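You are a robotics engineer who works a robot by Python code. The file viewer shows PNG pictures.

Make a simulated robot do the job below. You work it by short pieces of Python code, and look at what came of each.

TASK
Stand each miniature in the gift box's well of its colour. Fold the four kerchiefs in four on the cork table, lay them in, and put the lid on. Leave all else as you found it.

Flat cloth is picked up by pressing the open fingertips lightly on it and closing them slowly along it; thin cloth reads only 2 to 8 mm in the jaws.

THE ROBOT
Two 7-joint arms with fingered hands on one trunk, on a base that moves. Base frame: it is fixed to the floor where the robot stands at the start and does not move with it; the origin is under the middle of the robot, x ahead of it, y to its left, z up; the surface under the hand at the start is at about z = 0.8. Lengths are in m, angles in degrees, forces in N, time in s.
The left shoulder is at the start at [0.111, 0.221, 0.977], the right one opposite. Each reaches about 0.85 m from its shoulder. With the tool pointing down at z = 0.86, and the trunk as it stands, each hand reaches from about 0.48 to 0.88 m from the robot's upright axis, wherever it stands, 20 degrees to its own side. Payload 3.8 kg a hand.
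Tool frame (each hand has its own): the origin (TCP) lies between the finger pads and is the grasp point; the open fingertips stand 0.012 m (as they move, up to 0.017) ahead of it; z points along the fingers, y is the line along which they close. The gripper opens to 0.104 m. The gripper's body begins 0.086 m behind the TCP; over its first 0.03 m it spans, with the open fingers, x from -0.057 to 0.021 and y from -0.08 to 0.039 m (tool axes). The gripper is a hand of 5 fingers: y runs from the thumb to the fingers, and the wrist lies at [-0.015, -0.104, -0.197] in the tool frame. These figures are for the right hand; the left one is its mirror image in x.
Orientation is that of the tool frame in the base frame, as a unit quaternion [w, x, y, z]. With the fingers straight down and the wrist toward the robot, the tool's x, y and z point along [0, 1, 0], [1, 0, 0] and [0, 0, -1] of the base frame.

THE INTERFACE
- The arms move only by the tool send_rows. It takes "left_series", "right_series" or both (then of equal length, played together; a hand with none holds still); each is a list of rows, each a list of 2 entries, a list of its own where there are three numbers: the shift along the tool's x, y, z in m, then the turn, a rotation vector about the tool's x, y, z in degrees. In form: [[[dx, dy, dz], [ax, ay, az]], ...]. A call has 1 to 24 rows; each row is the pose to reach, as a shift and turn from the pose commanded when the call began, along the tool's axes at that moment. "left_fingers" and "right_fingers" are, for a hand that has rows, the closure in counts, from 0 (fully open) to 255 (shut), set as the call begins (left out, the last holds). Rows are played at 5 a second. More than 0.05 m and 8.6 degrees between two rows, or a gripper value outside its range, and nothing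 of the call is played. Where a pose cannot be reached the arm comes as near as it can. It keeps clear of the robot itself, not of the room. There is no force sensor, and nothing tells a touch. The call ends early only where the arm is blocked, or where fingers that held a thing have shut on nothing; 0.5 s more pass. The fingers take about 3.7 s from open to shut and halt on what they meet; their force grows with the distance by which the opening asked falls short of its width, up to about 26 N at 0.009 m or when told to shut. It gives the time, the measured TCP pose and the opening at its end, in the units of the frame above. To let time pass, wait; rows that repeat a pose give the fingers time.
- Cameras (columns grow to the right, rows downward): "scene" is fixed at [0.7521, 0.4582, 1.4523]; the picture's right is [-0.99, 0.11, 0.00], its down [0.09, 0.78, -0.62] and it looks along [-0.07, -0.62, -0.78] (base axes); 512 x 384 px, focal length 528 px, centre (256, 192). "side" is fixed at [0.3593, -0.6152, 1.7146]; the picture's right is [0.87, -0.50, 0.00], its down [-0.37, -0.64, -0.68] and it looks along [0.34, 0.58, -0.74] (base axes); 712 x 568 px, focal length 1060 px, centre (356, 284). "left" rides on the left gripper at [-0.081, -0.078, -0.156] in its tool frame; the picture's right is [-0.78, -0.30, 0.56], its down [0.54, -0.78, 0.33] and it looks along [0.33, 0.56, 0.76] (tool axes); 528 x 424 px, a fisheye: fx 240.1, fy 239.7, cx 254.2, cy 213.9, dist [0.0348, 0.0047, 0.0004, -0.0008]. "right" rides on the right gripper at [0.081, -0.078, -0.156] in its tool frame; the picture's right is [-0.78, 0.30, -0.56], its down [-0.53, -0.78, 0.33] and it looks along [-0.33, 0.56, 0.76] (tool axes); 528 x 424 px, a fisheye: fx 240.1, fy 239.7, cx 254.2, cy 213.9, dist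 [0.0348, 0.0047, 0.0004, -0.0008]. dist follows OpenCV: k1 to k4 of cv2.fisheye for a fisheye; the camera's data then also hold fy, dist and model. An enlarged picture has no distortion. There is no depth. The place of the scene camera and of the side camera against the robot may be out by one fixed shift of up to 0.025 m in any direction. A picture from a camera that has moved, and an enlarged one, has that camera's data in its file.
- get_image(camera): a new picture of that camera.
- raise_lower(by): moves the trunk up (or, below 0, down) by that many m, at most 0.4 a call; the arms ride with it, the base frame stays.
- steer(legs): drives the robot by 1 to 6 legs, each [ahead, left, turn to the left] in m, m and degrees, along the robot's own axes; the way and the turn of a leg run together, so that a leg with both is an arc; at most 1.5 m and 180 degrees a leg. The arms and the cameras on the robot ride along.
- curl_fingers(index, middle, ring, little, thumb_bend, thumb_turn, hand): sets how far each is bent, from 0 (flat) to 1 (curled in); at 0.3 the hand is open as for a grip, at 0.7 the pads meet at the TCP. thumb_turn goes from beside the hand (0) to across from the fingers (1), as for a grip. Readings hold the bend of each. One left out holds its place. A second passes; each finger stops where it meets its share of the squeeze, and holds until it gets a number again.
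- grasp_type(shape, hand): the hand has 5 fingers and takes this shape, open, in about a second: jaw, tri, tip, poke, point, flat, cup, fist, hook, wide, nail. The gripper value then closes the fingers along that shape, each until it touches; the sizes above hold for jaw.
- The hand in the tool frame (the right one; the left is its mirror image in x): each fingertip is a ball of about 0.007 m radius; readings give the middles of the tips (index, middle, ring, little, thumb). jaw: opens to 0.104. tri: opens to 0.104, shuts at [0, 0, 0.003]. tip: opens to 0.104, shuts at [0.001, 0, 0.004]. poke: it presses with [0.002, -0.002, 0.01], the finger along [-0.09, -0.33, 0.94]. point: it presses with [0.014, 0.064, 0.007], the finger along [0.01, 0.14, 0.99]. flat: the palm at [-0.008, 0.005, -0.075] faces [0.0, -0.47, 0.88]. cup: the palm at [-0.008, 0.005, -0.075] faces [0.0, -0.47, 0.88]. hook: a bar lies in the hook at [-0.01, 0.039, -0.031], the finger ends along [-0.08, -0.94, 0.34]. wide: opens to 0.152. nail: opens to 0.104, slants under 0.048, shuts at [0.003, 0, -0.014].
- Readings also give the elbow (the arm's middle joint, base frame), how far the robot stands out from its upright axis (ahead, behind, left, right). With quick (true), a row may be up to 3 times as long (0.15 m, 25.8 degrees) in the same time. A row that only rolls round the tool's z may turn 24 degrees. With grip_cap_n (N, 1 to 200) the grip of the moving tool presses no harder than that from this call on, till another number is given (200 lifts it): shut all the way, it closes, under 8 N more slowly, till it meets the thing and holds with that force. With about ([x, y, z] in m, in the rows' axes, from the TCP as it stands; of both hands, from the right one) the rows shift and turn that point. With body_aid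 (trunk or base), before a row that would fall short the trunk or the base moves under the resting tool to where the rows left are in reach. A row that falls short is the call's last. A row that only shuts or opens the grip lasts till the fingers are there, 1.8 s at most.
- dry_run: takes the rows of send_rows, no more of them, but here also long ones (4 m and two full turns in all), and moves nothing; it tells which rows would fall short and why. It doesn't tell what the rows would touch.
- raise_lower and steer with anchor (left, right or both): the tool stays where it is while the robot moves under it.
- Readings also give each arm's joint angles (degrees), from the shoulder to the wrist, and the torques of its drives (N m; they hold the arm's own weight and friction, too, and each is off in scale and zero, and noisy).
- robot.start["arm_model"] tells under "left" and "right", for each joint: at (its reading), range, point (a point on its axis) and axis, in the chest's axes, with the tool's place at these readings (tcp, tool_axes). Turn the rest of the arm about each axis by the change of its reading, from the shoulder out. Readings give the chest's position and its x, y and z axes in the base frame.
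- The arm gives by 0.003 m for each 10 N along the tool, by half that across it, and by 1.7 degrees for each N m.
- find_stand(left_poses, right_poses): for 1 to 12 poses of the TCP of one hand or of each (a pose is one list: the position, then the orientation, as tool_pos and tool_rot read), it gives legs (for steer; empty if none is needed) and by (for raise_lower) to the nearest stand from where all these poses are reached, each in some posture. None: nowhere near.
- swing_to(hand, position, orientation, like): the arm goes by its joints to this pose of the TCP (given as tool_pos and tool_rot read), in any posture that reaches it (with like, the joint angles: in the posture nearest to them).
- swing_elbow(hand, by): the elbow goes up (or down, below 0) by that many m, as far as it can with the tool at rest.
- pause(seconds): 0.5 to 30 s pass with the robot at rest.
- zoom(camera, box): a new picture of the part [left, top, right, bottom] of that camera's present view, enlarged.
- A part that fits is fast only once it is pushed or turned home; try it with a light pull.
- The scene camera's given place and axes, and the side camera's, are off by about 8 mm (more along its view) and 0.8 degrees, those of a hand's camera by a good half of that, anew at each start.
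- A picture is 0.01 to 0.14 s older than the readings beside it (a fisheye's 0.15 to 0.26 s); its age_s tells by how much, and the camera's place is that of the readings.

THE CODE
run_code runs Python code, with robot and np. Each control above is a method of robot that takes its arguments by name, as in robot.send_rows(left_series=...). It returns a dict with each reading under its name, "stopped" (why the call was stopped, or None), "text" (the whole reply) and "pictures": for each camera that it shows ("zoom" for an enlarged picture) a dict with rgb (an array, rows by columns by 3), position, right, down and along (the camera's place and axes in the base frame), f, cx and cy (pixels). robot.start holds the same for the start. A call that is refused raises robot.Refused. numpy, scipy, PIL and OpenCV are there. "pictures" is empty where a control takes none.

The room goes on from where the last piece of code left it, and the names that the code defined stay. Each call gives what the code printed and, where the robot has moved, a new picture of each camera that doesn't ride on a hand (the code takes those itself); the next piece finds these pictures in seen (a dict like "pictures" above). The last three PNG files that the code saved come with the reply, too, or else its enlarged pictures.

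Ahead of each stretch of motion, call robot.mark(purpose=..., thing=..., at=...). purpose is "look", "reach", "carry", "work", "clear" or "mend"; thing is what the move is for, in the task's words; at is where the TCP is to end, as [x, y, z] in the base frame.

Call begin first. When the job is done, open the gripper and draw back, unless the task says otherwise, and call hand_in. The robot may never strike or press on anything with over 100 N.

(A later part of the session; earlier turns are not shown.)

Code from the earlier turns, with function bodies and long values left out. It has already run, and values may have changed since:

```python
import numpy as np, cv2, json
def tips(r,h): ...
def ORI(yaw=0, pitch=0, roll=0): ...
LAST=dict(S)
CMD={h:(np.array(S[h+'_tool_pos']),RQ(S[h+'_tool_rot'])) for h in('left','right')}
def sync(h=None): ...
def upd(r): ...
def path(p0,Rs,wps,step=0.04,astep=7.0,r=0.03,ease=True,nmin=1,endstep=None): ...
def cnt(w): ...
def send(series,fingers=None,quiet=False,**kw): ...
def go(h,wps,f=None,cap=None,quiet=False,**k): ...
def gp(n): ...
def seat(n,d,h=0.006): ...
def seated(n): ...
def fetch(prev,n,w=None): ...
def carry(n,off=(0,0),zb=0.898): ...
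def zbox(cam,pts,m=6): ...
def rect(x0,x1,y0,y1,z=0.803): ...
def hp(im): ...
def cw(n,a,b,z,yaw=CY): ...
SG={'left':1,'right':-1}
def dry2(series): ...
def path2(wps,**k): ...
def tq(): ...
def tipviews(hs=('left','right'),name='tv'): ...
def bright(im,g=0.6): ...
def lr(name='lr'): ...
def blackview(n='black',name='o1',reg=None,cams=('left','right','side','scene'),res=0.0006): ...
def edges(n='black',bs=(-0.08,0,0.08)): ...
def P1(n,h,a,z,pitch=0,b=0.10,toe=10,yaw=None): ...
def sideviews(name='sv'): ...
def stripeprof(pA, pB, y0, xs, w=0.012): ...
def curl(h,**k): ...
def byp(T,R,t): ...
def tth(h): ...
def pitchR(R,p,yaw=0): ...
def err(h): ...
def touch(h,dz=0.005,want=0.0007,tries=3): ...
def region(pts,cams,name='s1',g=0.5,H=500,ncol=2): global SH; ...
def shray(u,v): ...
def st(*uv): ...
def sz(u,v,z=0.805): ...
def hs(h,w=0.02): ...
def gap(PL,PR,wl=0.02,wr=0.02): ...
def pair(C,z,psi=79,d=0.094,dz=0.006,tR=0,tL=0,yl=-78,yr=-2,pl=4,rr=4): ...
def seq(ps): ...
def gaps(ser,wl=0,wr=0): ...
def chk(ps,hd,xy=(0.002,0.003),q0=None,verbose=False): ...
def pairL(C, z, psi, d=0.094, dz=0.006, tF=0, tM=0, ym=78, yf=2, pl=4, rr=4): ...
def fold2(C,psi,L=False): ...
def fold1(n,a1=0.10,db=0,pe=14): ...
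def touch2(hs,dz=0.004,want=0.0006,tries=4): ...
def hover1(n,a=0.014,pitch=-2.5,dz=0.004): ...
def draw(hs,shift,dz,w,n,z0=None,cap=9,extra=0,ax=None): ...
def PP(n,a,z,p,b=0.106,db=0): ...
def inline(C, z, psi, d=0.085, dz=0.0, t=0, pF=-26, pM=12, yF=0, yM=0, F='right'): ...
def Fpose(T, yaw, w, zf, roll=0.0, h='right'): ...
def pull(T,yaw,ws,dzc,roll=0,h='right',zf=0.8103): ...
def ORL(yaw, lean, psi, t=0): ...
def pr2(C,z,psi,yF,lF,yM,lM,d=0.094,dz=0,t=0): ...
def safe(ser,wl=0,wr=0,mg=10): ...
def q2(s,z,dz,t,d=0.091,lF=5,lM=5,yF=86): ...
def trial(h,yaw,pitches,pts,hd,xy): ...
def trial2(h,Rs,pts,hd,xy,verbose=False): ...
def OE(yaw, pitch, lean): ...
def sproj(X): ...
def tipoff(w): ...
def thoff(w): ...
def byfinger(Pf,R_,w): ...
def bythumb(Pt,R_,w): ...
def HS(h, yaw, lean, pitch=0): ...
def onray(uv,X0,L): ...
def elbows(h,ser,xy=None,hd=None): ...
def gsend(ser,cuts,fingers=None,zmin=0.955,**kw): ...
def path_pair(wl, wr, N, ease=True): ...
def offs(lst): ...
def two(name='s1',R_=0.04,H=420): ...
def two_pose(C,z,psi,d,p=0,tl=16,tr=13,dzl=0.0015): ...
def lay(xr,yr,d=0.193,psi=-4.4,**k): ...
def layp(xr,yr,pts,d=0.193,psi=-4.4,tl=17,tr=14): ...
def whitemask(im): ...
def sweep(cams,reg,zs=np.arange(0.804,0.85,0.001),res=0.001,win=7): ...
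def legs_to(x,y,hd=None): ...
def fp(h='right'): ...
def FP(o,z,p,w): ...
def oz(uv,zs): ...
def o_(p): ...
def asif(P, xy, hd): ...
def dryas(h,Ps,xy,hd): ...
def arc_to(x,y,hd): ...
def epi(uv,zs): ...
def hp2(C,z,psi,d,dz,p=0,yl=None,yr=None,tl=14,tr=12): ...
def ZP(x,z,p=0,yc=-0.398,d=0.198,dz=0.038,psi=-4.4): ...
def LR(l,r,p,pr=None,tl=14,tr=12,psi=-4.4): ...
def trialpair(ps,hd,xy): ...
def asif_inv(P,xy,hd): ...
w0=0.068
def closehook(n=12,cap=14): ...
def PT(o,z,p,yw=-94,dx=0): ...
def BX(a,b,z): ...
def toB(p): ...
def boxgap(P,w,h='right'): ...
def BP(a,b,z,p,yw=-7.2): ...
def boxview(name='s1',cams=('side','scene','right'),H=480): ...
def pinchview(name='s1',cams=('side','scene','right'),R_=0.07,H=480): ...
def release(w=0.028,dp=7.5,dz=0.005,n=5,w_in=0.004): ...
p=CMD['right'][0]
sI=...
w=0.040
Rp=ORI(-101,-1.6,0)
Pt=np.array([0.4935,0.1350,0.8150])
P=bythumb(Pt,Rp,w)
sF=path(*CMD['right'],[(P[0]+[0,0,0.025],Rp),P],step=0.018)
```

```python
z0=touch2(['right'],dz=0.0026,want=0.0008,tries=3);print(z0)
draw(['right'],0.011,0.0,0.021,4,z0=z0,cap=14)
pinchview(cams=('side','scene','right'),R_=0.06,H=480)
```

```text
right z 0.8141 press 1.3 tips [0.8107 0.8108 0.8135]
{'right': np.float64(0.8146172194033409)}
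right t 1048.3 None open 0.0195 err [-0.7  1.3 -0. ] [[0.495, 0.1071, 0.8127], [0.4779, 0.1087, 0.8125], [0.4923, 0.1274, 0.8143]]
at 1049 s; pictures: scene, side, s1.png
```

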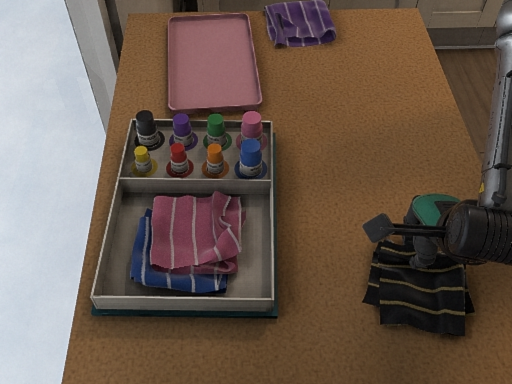

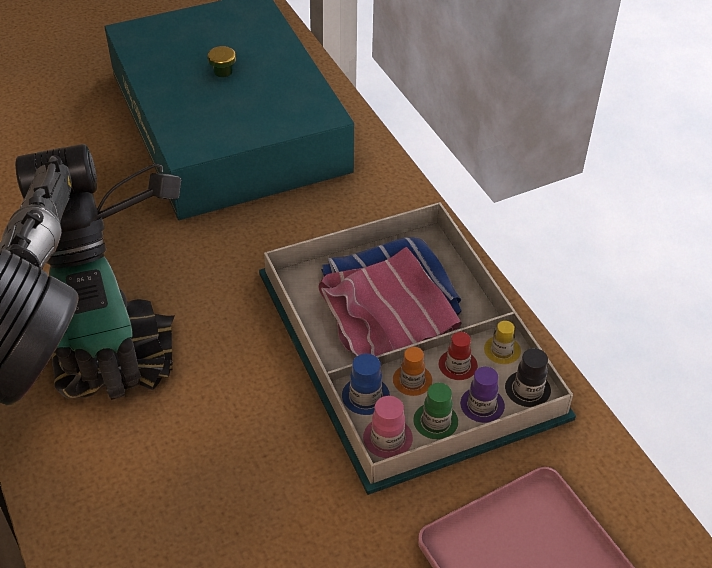

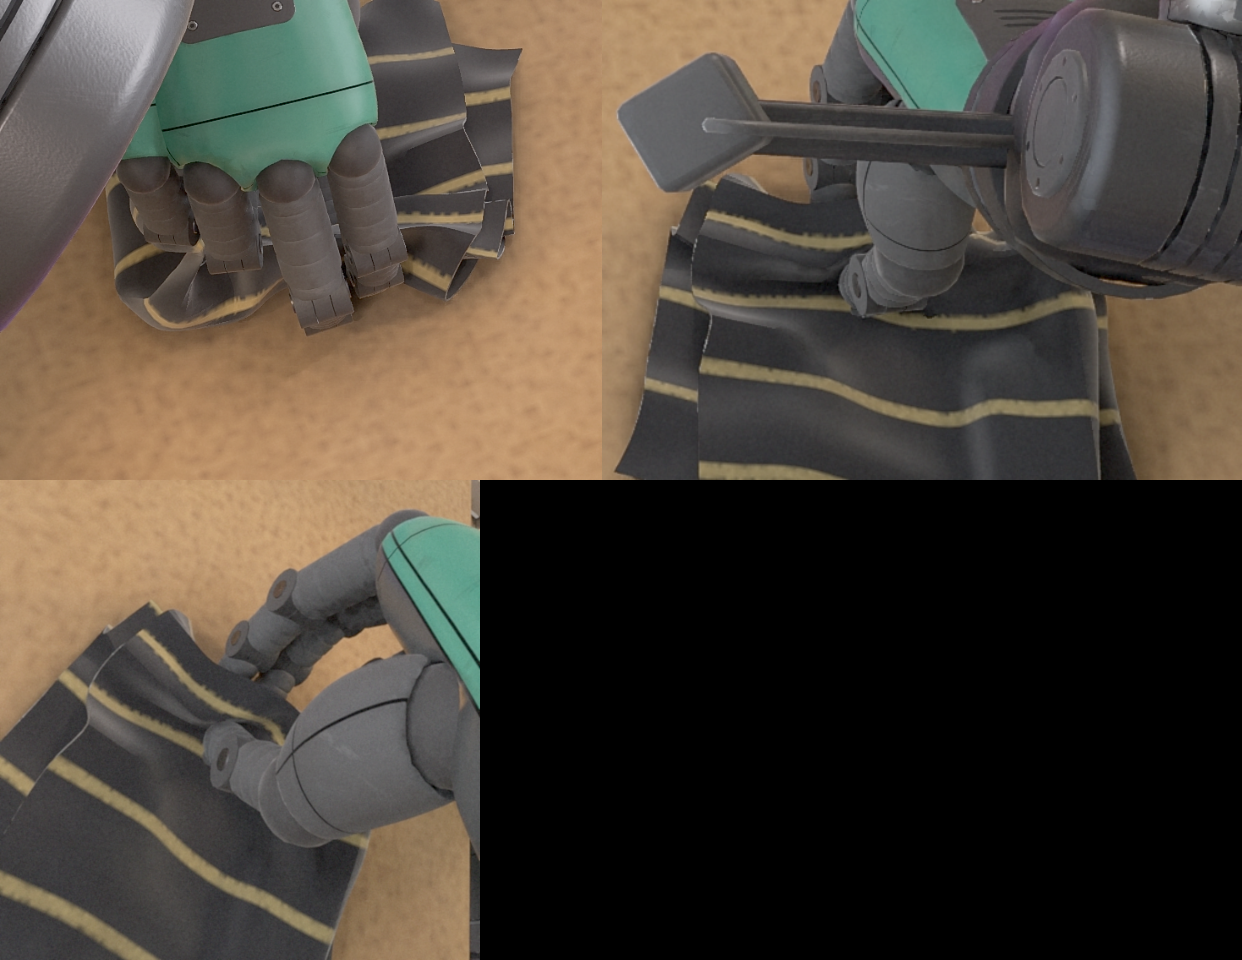

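```python
draw(['right'],0.002,0.0,0,3,cap=16)
robot.mark(purpose='carry',thing='black kerchief',at=BX(0.17,0.1,0.85).round(3).tolist())
p=CMD['right'][0]
r=go('right',[(p+[0.0,0,0.02],ORI(-100,-4)),(p+[0.004,0.0,0.06],ORI(-96,-10))],step=0.015)
c=CMD['right'][0]
region([[c[0]+a,c[1]+b,z] for a in(-0.08,0.09) for b in(-0.05,0.12) for z in(0.804,c[2]+0.02)],('side','scene','right','left'),'s1',0.55,H=520)
```

```text
right t 1049.8 None open 0.0097 err [-0.3  0.8  1. ] [[0.4966, 0.1122, 0.8126], [0.4804, 0.1152, 0.8137], [0.492, 0.1277, 0.8161]]
t=1051.4 stopped=None
 right: pos [0.494, 0.1213, 0.8748] err_mm [-0.6  1.1  0.2] rot_err [-0.   0.1 -0.1] open 0.0047 q [152.4, 13.7, -124.7, 87.6, 128.8, -101.0, 171.1] right joints allow a turn about the tool's z of: [20.0, -350.0]
at 1051 s; pictures: scene, side, s1.png
```

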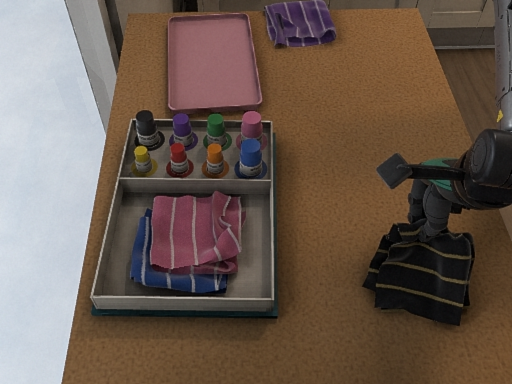

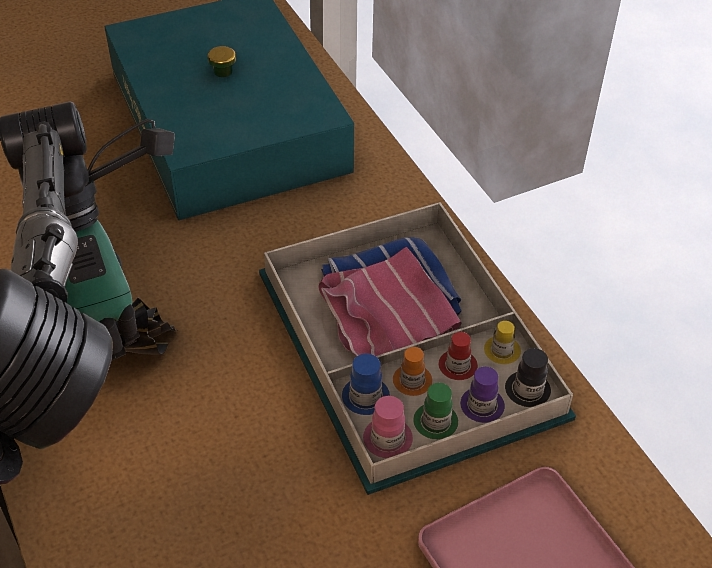

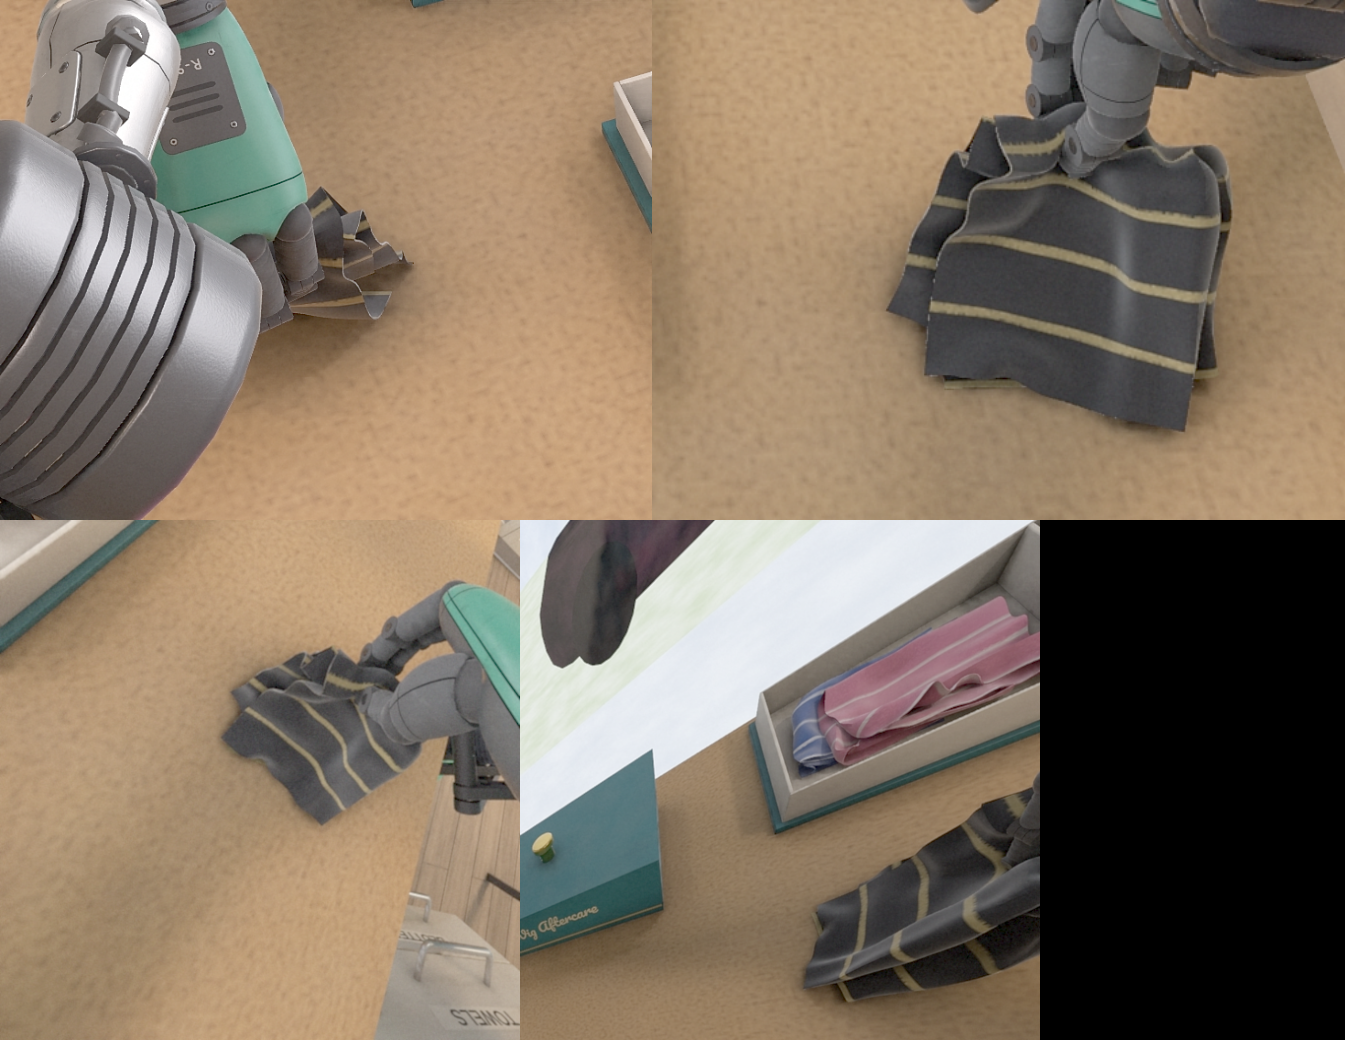

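```python
p=CMD['right'][0]
b2=0.085
sJ=path(*CMD['right'],[(p+[0.004,0.012,0.06],ORI(-92,-6)),(np.array([0.56,0.12,0.95]),ORI(-50,-8)),BP(-0.05,b2,0.94,-14),BP(-0.04,b2,0.925,-16)],step=0.022,astep=6.5)
print(len(sJ),safe({'right':sJ},0.024,0),elbows('right',sJ)[::3])
ok=gsend({'right':sJ},[])
c=CMD['right'][0]
region([[c[0]+a,c[1]+b,z] for a in(-0.08,0.05) for b in(-0.10,0.09) for z in(0.804,c[2]+0.02)],('side','scene','right','left'),'s1',0.55,H=520)
```

```text
gap 159 ['every row is in reach']
19 True [(np.float64(1.159), -102, 0), (np.float64(1.167), -110, 0), (np.float64(1.17), -106, 0), (np.float64(1.169), -99, 0), (np.float64(1.158), -91, 0), (np.float64(1.141), -84, 0), (np.float64(1.125), -82, 0)]
19 None {'right': (1.1209, [101.0, -83.6, 68.0])}
at 1057 s; pictures: scene, side, s1.png
```

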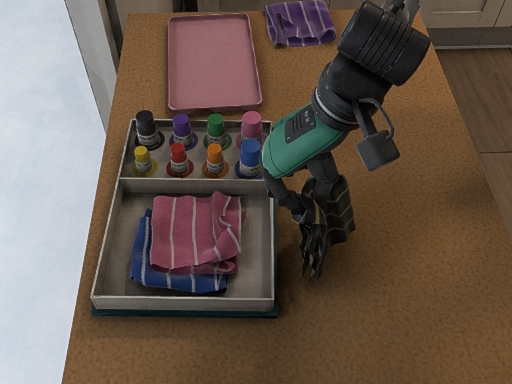

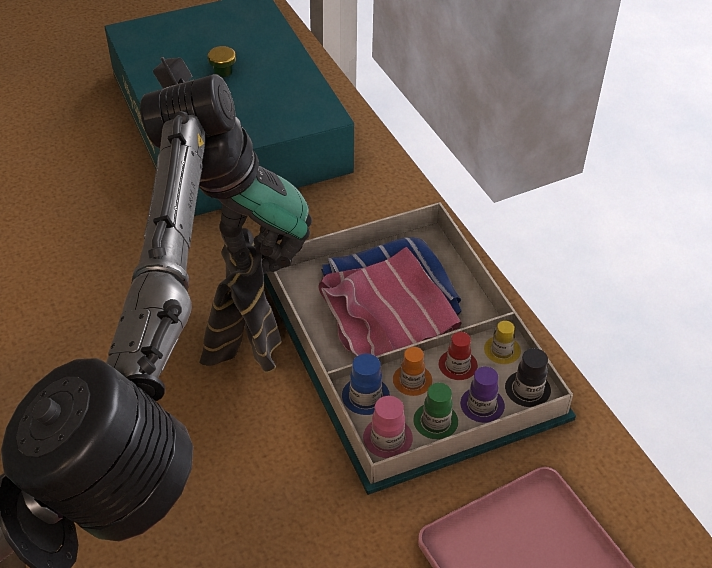

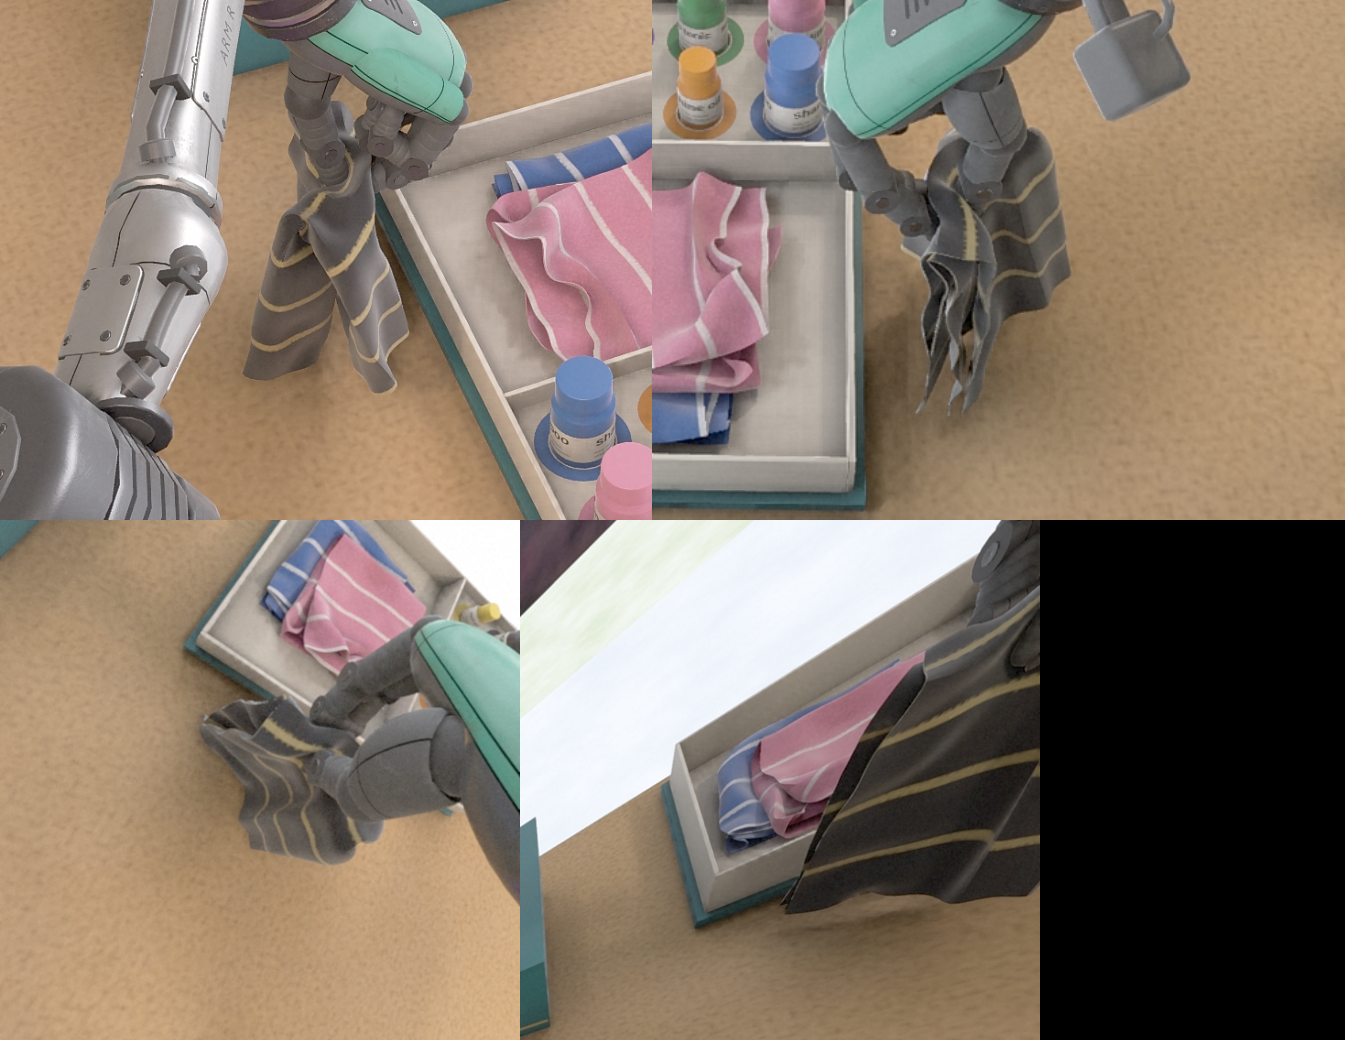

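```python
b2=0.083
E=BP(0.168,b2,0.844,4)
sH=path(*CMD['right'],[BP(0.0,b2,0.915,-20),BP(0.045,b2,0.896,-20),BP(0.09,b2,0.884,-11),BP(0.135,b2,0.866,-2),E],step=0.02)
print(len(sH),safe({'right':sH},0.024,0),min(boxgap(P,0.007) for P in sH))
if safe({'right':sH},0.024,0): ok=gsend({'right':sH},[])
boxview(cams=('side','scene','right','left'))
```

```text
gap 315 ['every row is in reach']
13 True (23, 1, 1)
gap 315 ['every row is in reach']
13 None {'right': (1.0189, [89.8, -59.1, 45.3])}
at 1060 s; pictures: scene, side, s1.png
```

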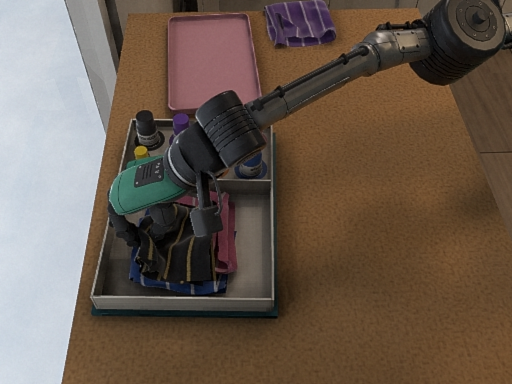

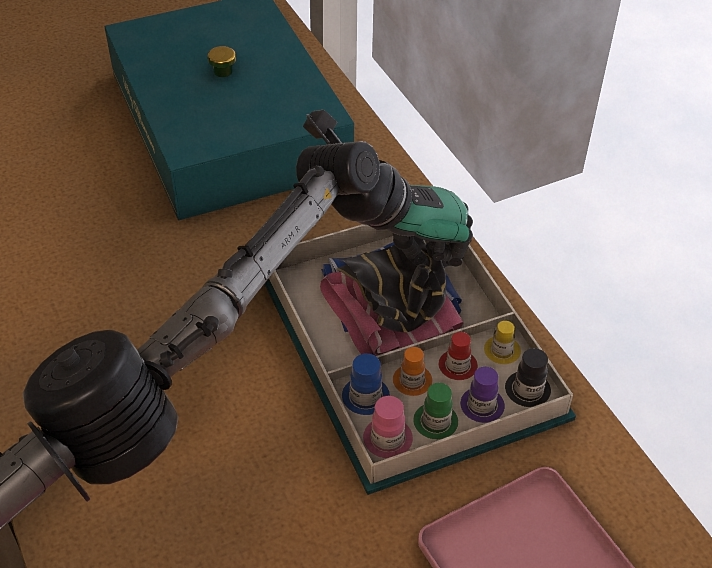

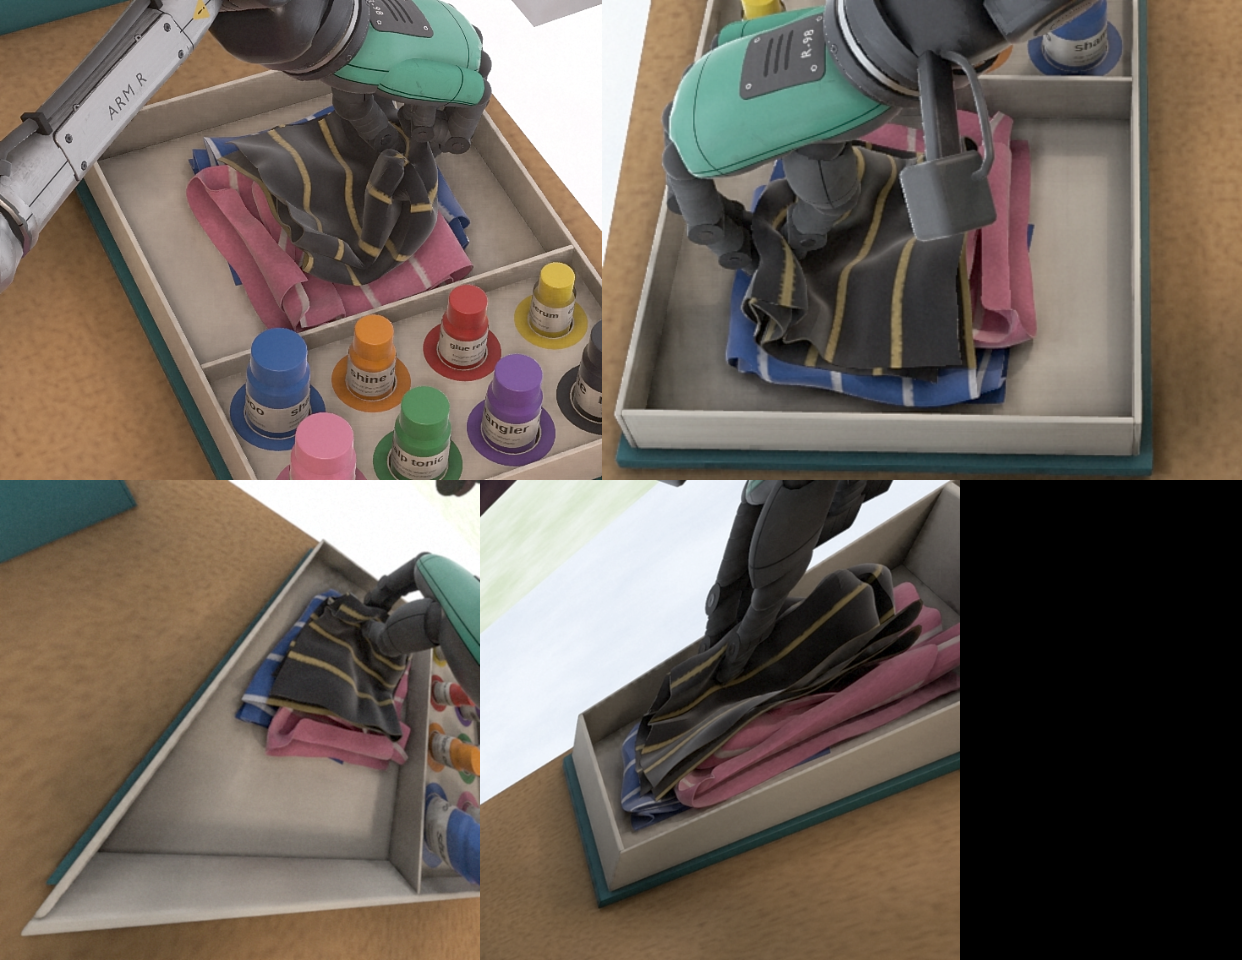

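```python
region([BX(0.02,0.02,0.81),BX(0.12,0.02,0.81),BX(0.02,0.19,0.81),BX(0.12,0.19,0.86),BX(0.12,0.02,0.86)],('side','scene','right','left'),'s1',0.65,H=620)
```

```text
at 1060 s; pictures: s1.png
```

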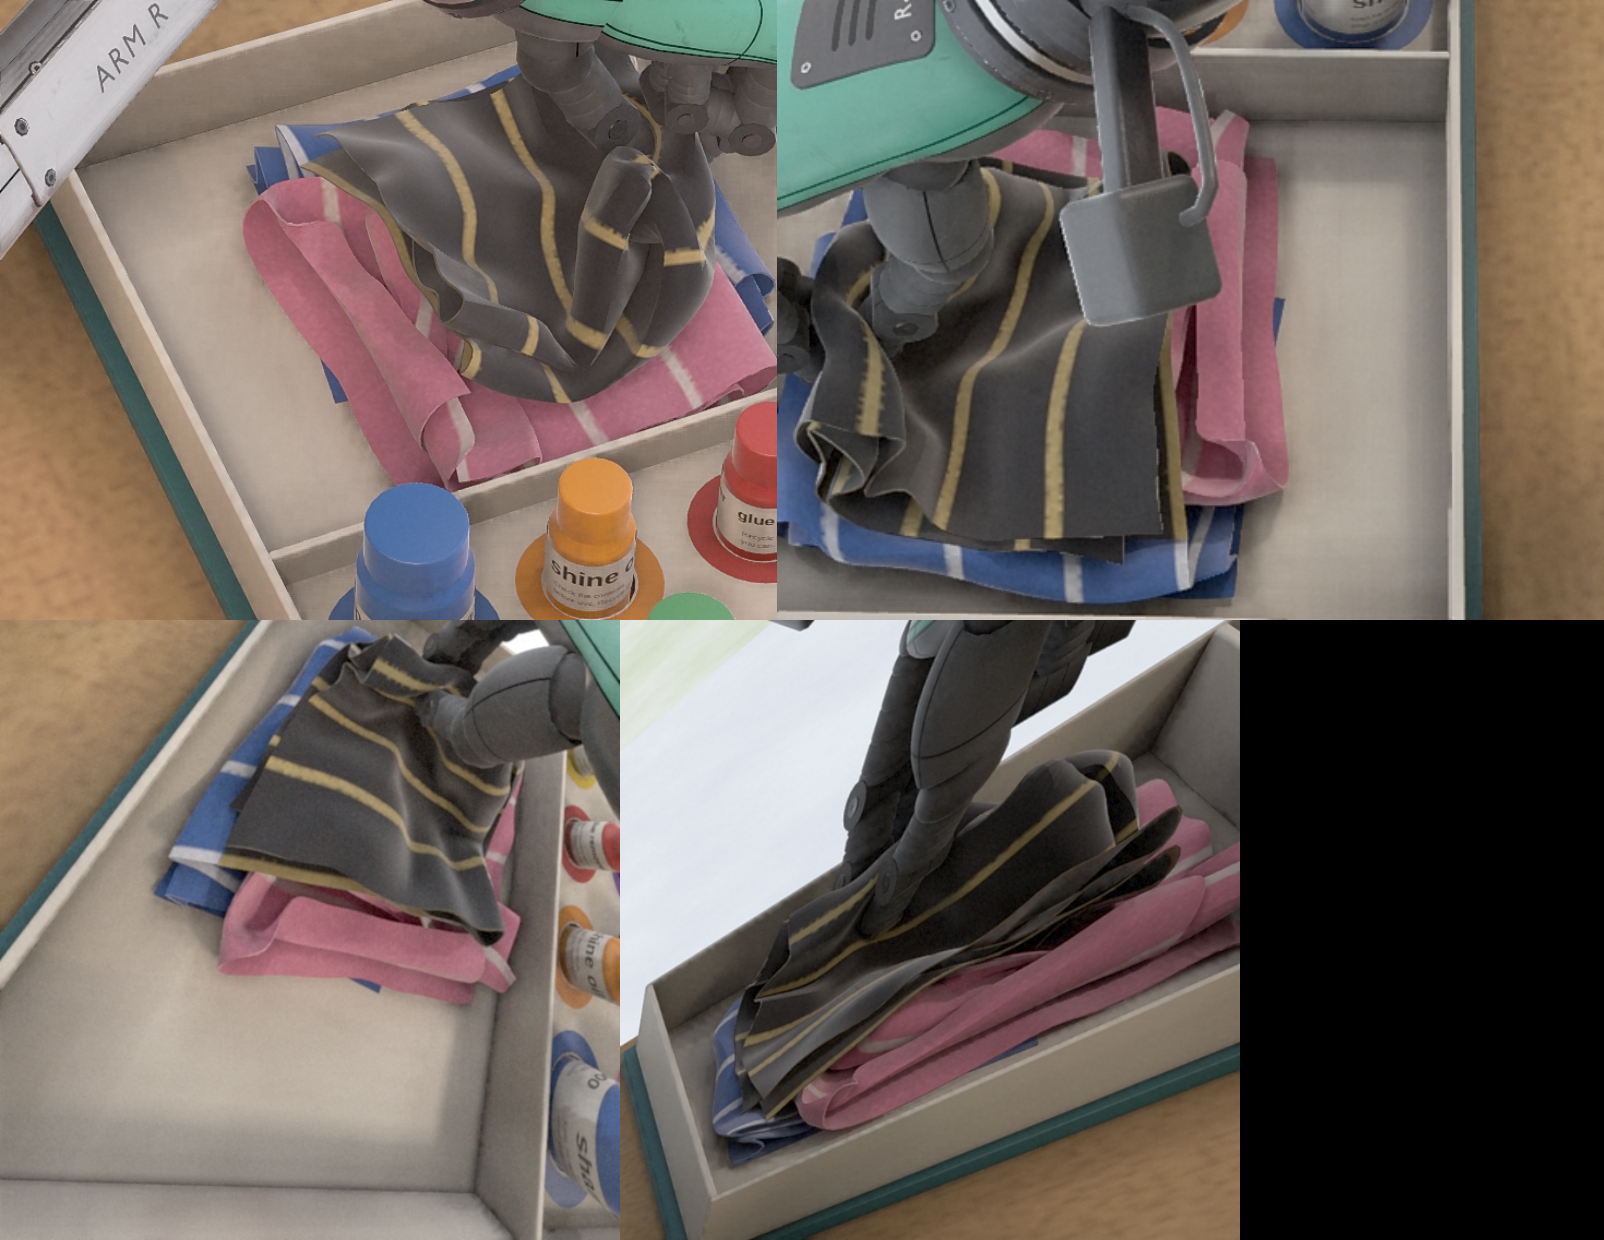

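```python
rel=release(0.026,7,0.003)
robot.mark(purpose='clear',thing='black kerchief',at=rel[-1][0].round(3).tolist())
r=send({'right':rel},{'right':cnt(0.026)})
boxview(cams=('side','scene','right','left'))
```

```text
(13, 1, 0) every row is in reach
rig
t=1061.3 stopped=None
 right: pos [0.8569, 0.0719, 0.8501] err_mm [-0.6  0.6 -0.2] rot_err [-0.   0.  -0.1] open 0.0261 q [125.2, 14.6, -122.2, 36.0, 81.9, -53.7, 58.0] right joints allow a turn about the tool's z of: [10.0, -40.0]
at 1061 s; pictures: scene, side, s1.png
```

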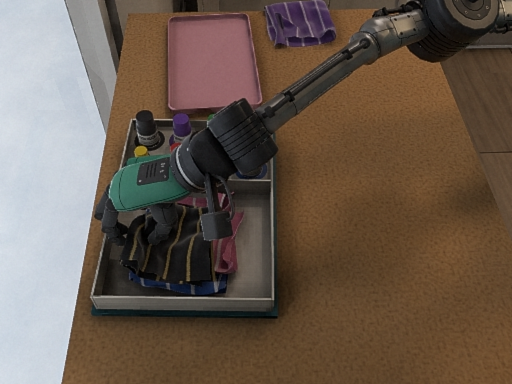

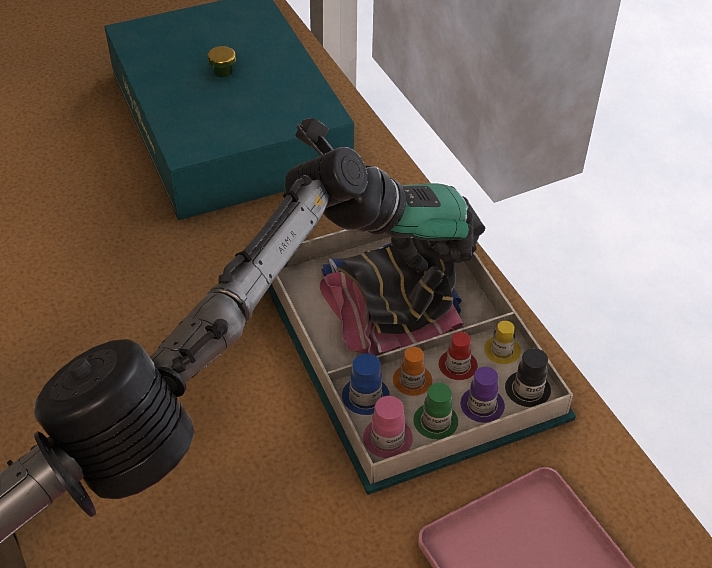

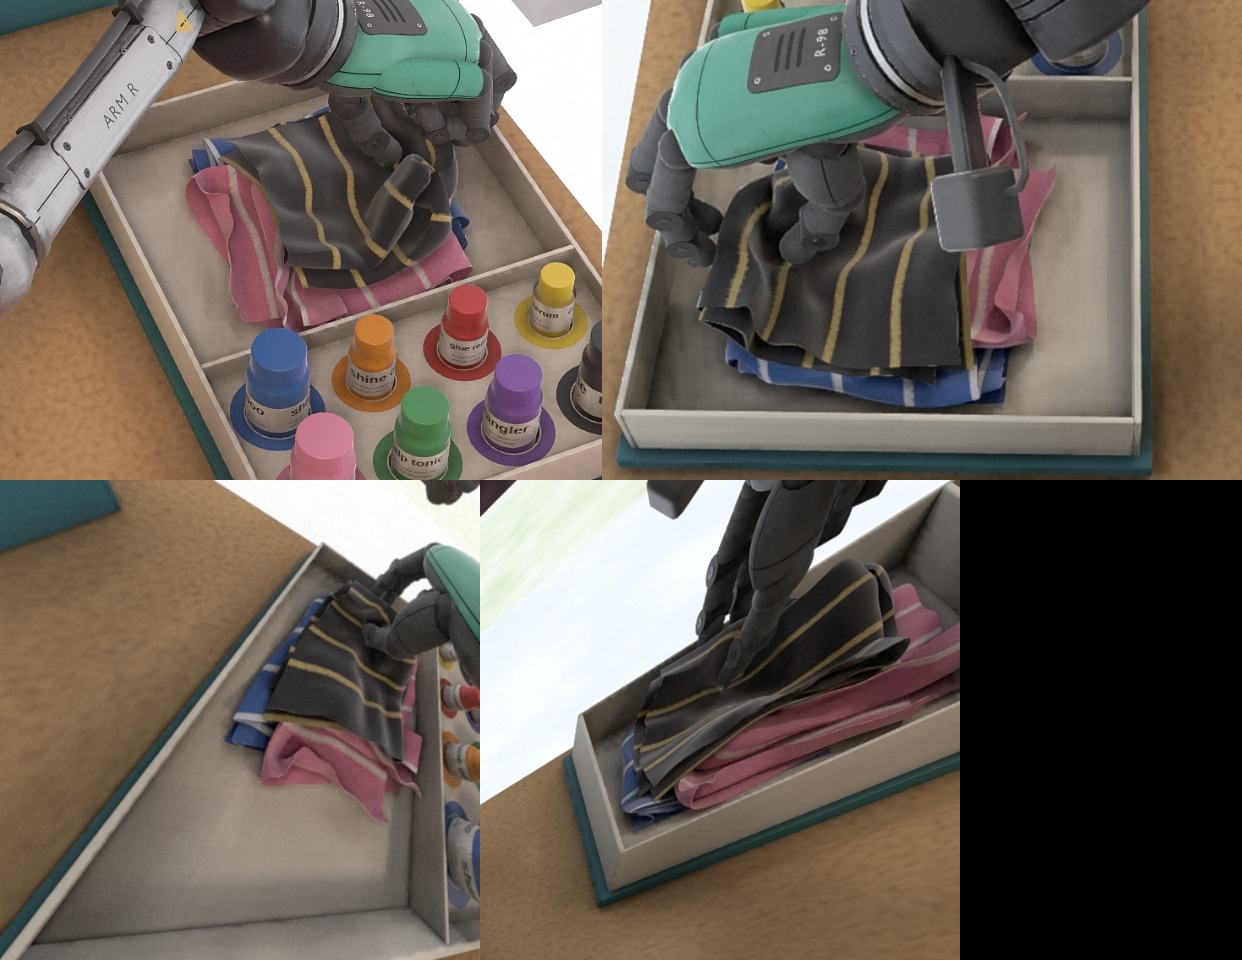

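```python
region([BX(0.10,0.06,0.82),BX(0.21,0.06,0.82),BX(0.10,0.19,0.82),BX(0.21,0.19,0.88),BX(0.21,0.06,0.89),BX(0.10,0.19,0.88)],('side','scene','right','left'),'s1',0.55,H=600)
print(toB(tips(LAST,'right')).round(3))
```

```text
[[0.198 0.074 0.85 ]
 [0.199 0.092 0.851]
 [0.16  0.108 0.905]
 [0.158 0.119 0.91 ]
 [0.158 0.083 0.843]]
at 1061 s; pictures: s1.png
```

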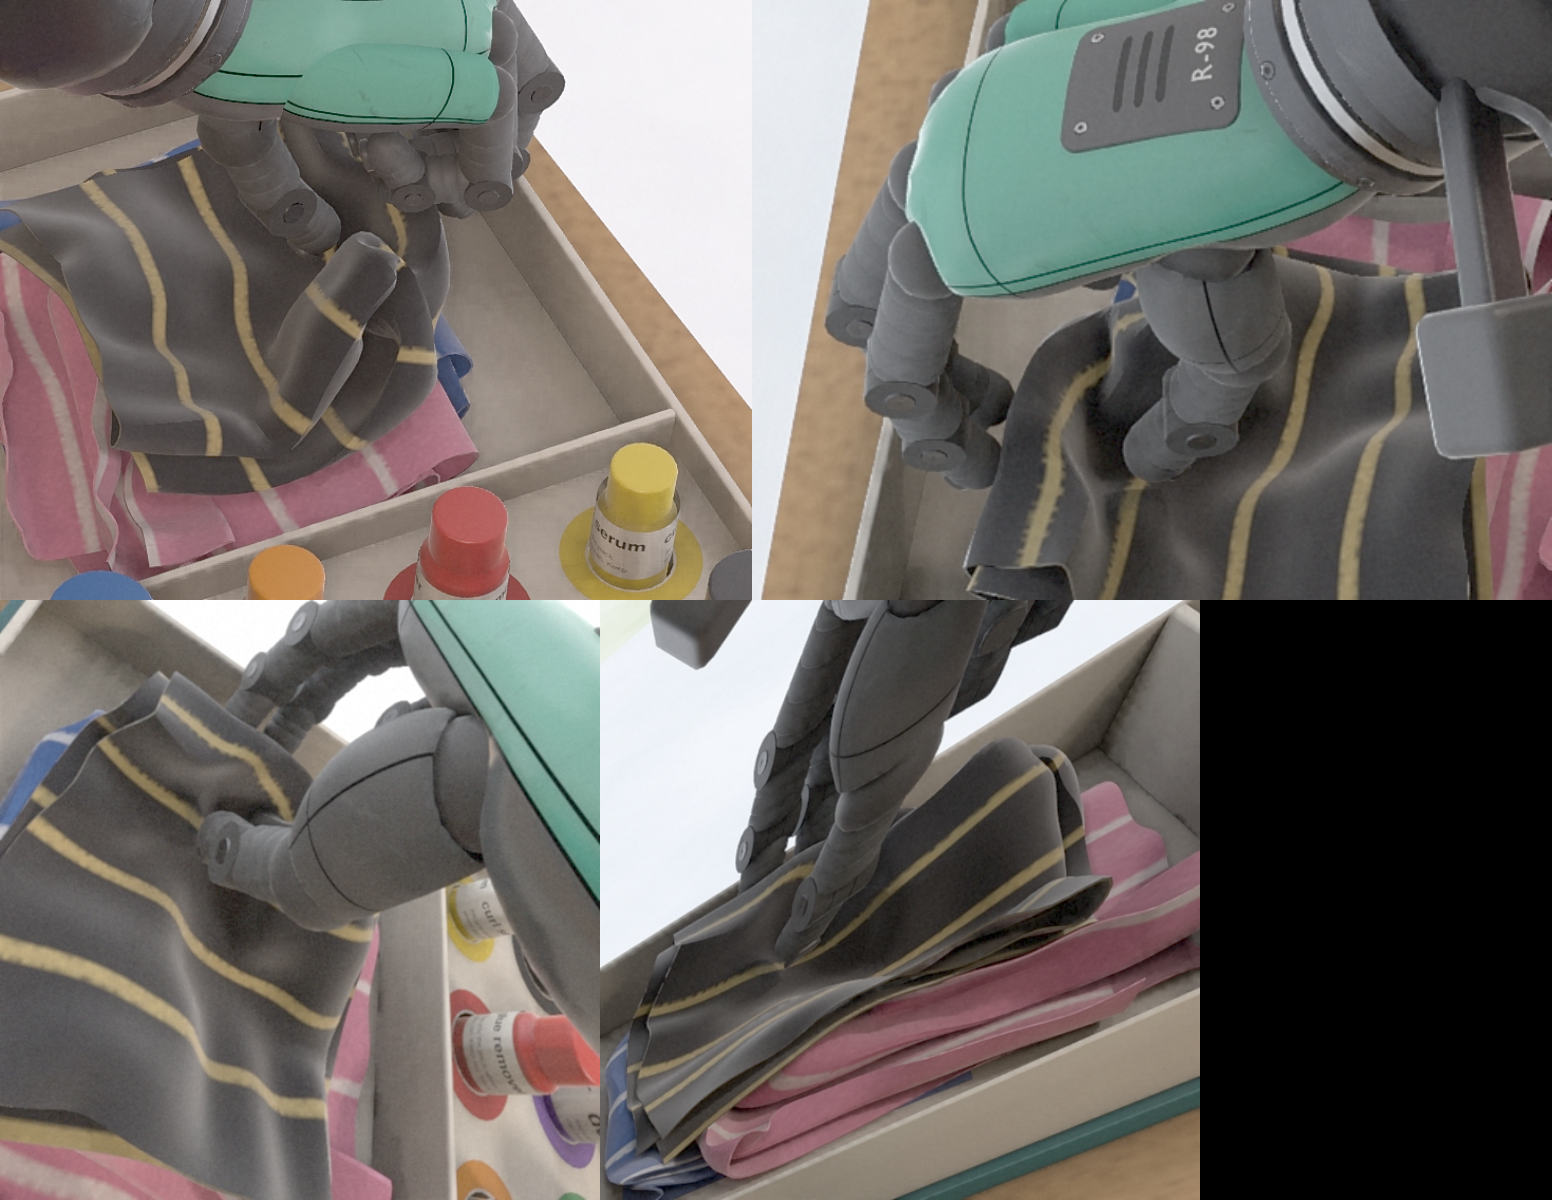

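```python
for uv in (((368,240),(1012,742)),((362,335),(1038,765)),((308,430),(1062,852)),((403,262),(1058,757)),((398,355),(1062,757)),((115,440),(1110,880)),((478,455),(1118,785))):
    X,e=st(*uv);print(toB(X).round(3),e)
```

```text
[0.156 0.118 0.864] [np.float64(4.6), np.float64(4.6)]
[0.151 0.132 0.849] [np.float64(1.3), np.float64(1.3)]
[0.13  0.142 0.827] [np.float64(0.1), np.float64(0.1)]
[0.159 0.13  0.856] [np.float64(11.9), np.float64(11.9)]
[0.158 0.14  0.844] [np.float64(0.0), np.float64(0.0)]
[0.075 0.134 0.84 ] [np.float64(1.6), np.float64(1.6)]
[0.171 0.166 0.819] [np.float64(3.0), np.float64(3.0)]
at 1061 s; pictures: none, as the robot has not moved
```

```python
w=0.026;Rk=CMD['right'][1]
K=[bythumb(BX(0.158,0.098,0.852),Rk,w),bythumb(BX(0.166,0.125,0.853),Rk,w),bythumb(BX(0.172,0.148,0.849),Rk,w),bythumb(BX(0.168,0.152,0.875),Rk,w),bythumb(BX(0.15,0.15,0.93),Rk,w)]
sK=path(*CMD['right'],K,step=0.014,r=0.01)
print(len(sK),min(boxgap(P,w) for P in sK),safe({'right':sK},0.024,w))
if min(boxgap(P,w) for P in sK)[0]>=6 and safe({'right':sK},0.024,w):
    robot.mark(purpose='work',thing='black kerchief',at=K[2][0].round(3).tolist())
    r=send({'right':sK})
boxview(cams=('side','scene','right','left'))
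```

```text
gap 433 ['every row is in reach']
12 (8, 1, 0) True
gap 433 ['every row is in reach']
t=1064.0 stopped=None
 right: pos [0.8407, 0.0068, 0.9364] err_mm [-0.3  0.9 -0.1] rot_err [-0.1 -0.1 -0.1] open 0.0257 q [136.3, 28.1, -117.8, 51.0, 79.3, -60.7, 54.4] right joints allow a turn about the tool's z of: [30.0, -60.0]
at 1064 s; pictures: scene, side, s1.png
```

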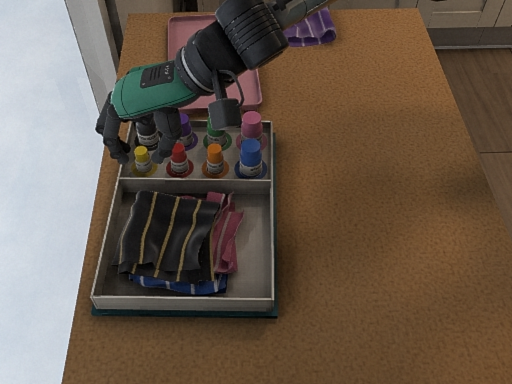

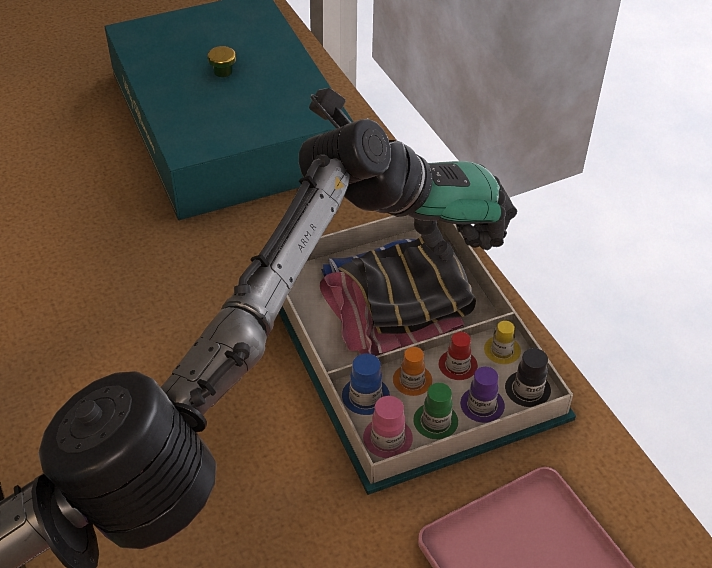

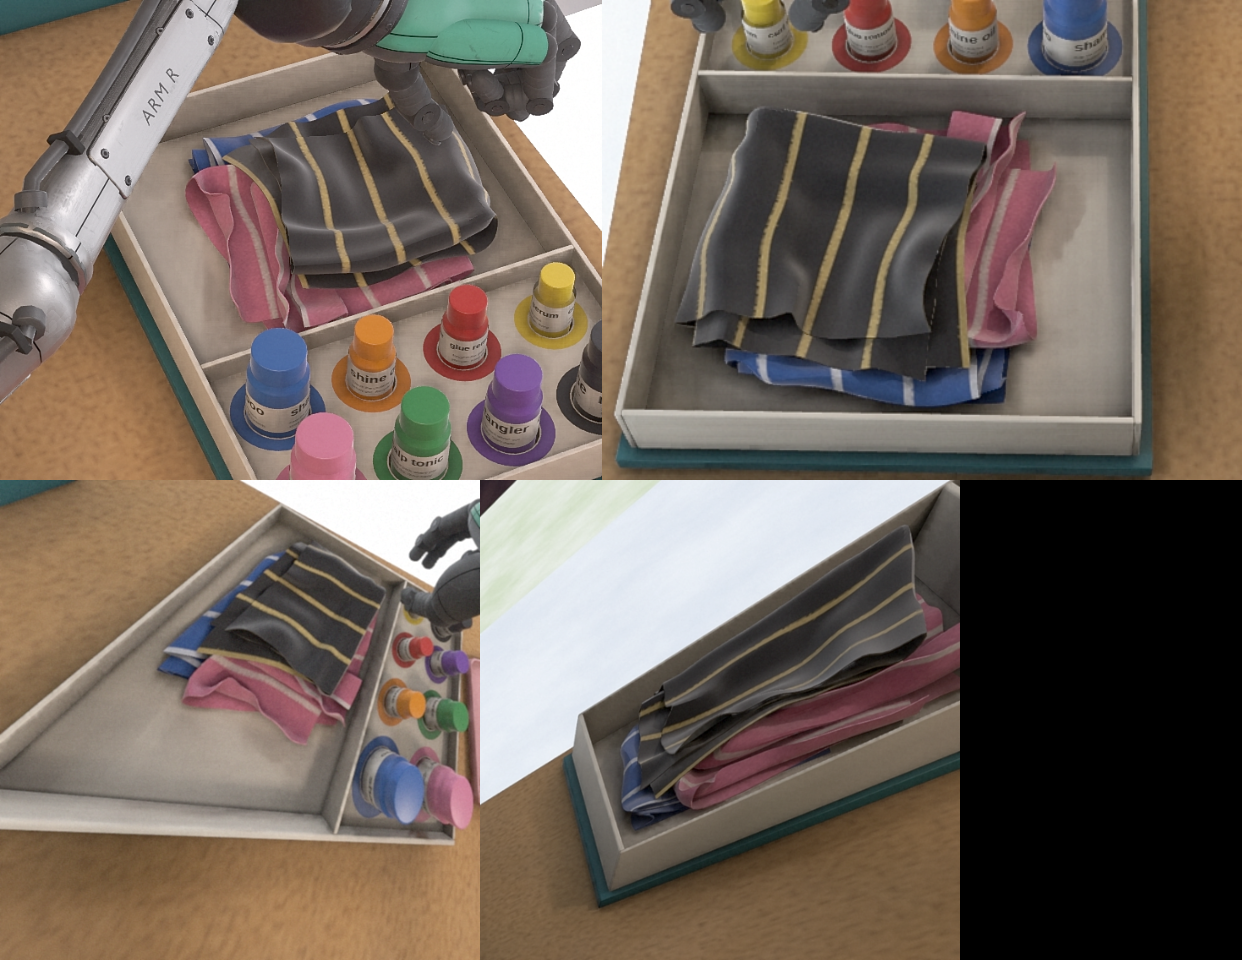

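```python
Te=np.array([0.555,-0.4857,0]);yaw=-94;xy,hd=(-0.045,-0.065),-15
robot.mark(purpose='reach',thing='purple kerchief',at=[0.555,-0.484,0.824])
Pp=FP(0.062,0.925,-30,w0);Pa=asif(Pp,xy,hd)
sL=path(*CMD['right'],[Pa],step=0.03,astep=7.5)
print(Pa[0],len(sL),safe({'right':sL},0.024,w0),min(boxgap(P,w0) for P in sL),elbows('right',sL)[::2])
if safe({'right':sL},0.024,w0):
    r=send({'right':sL},{'right':cnt(w0)})
    r=upd(robot.steer(legs=[arc_to(*xy,hd)]));sync();print(r['stopped'],LAST['robot x, y, heading'],{h:CMD[h][0] for h in SG})
blackview(name='o1',reg=(0.45,0.68,-0.56,-0.32),cams=('scene','right'),res=0.0005)
```

```text
gap 444 ['every row is in reach']
[ 0.7183 -0.0079  0.949 ] 11 True (35, 4, 5) [(np.float64(1.081), -63, 0), (np.float64(1.085), -73, 0), (np.float64(1.087), -82, 0), (np.float64(1.087), -91, 0), (np.float64(1.088), -99, 0), (np.float64(1.087), -102, 0)]
gap 444 ['every row is in reach']
t=1066.7 stopped=None
 right: pos [0.7176, -0.0062, 0.9493] err_mm [-0.7  1.7  0.3] rot_err [-0.   0.2 -0.2] open 0.0679 q [136.5, 26.3, -109.6, 39.1, 103.3, -103.1, 89.0] right joints allow a turn about the tool's z of: [10.0, -140.0]
None [-0.044, -0.062, -14.3] {'left': array([0.5031, 0.0806, 0.9907]), 'right': array([ 0.5566, -0.5081,  0.9484])}
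at 1069 s; pictures: scene, side, o1.png
```

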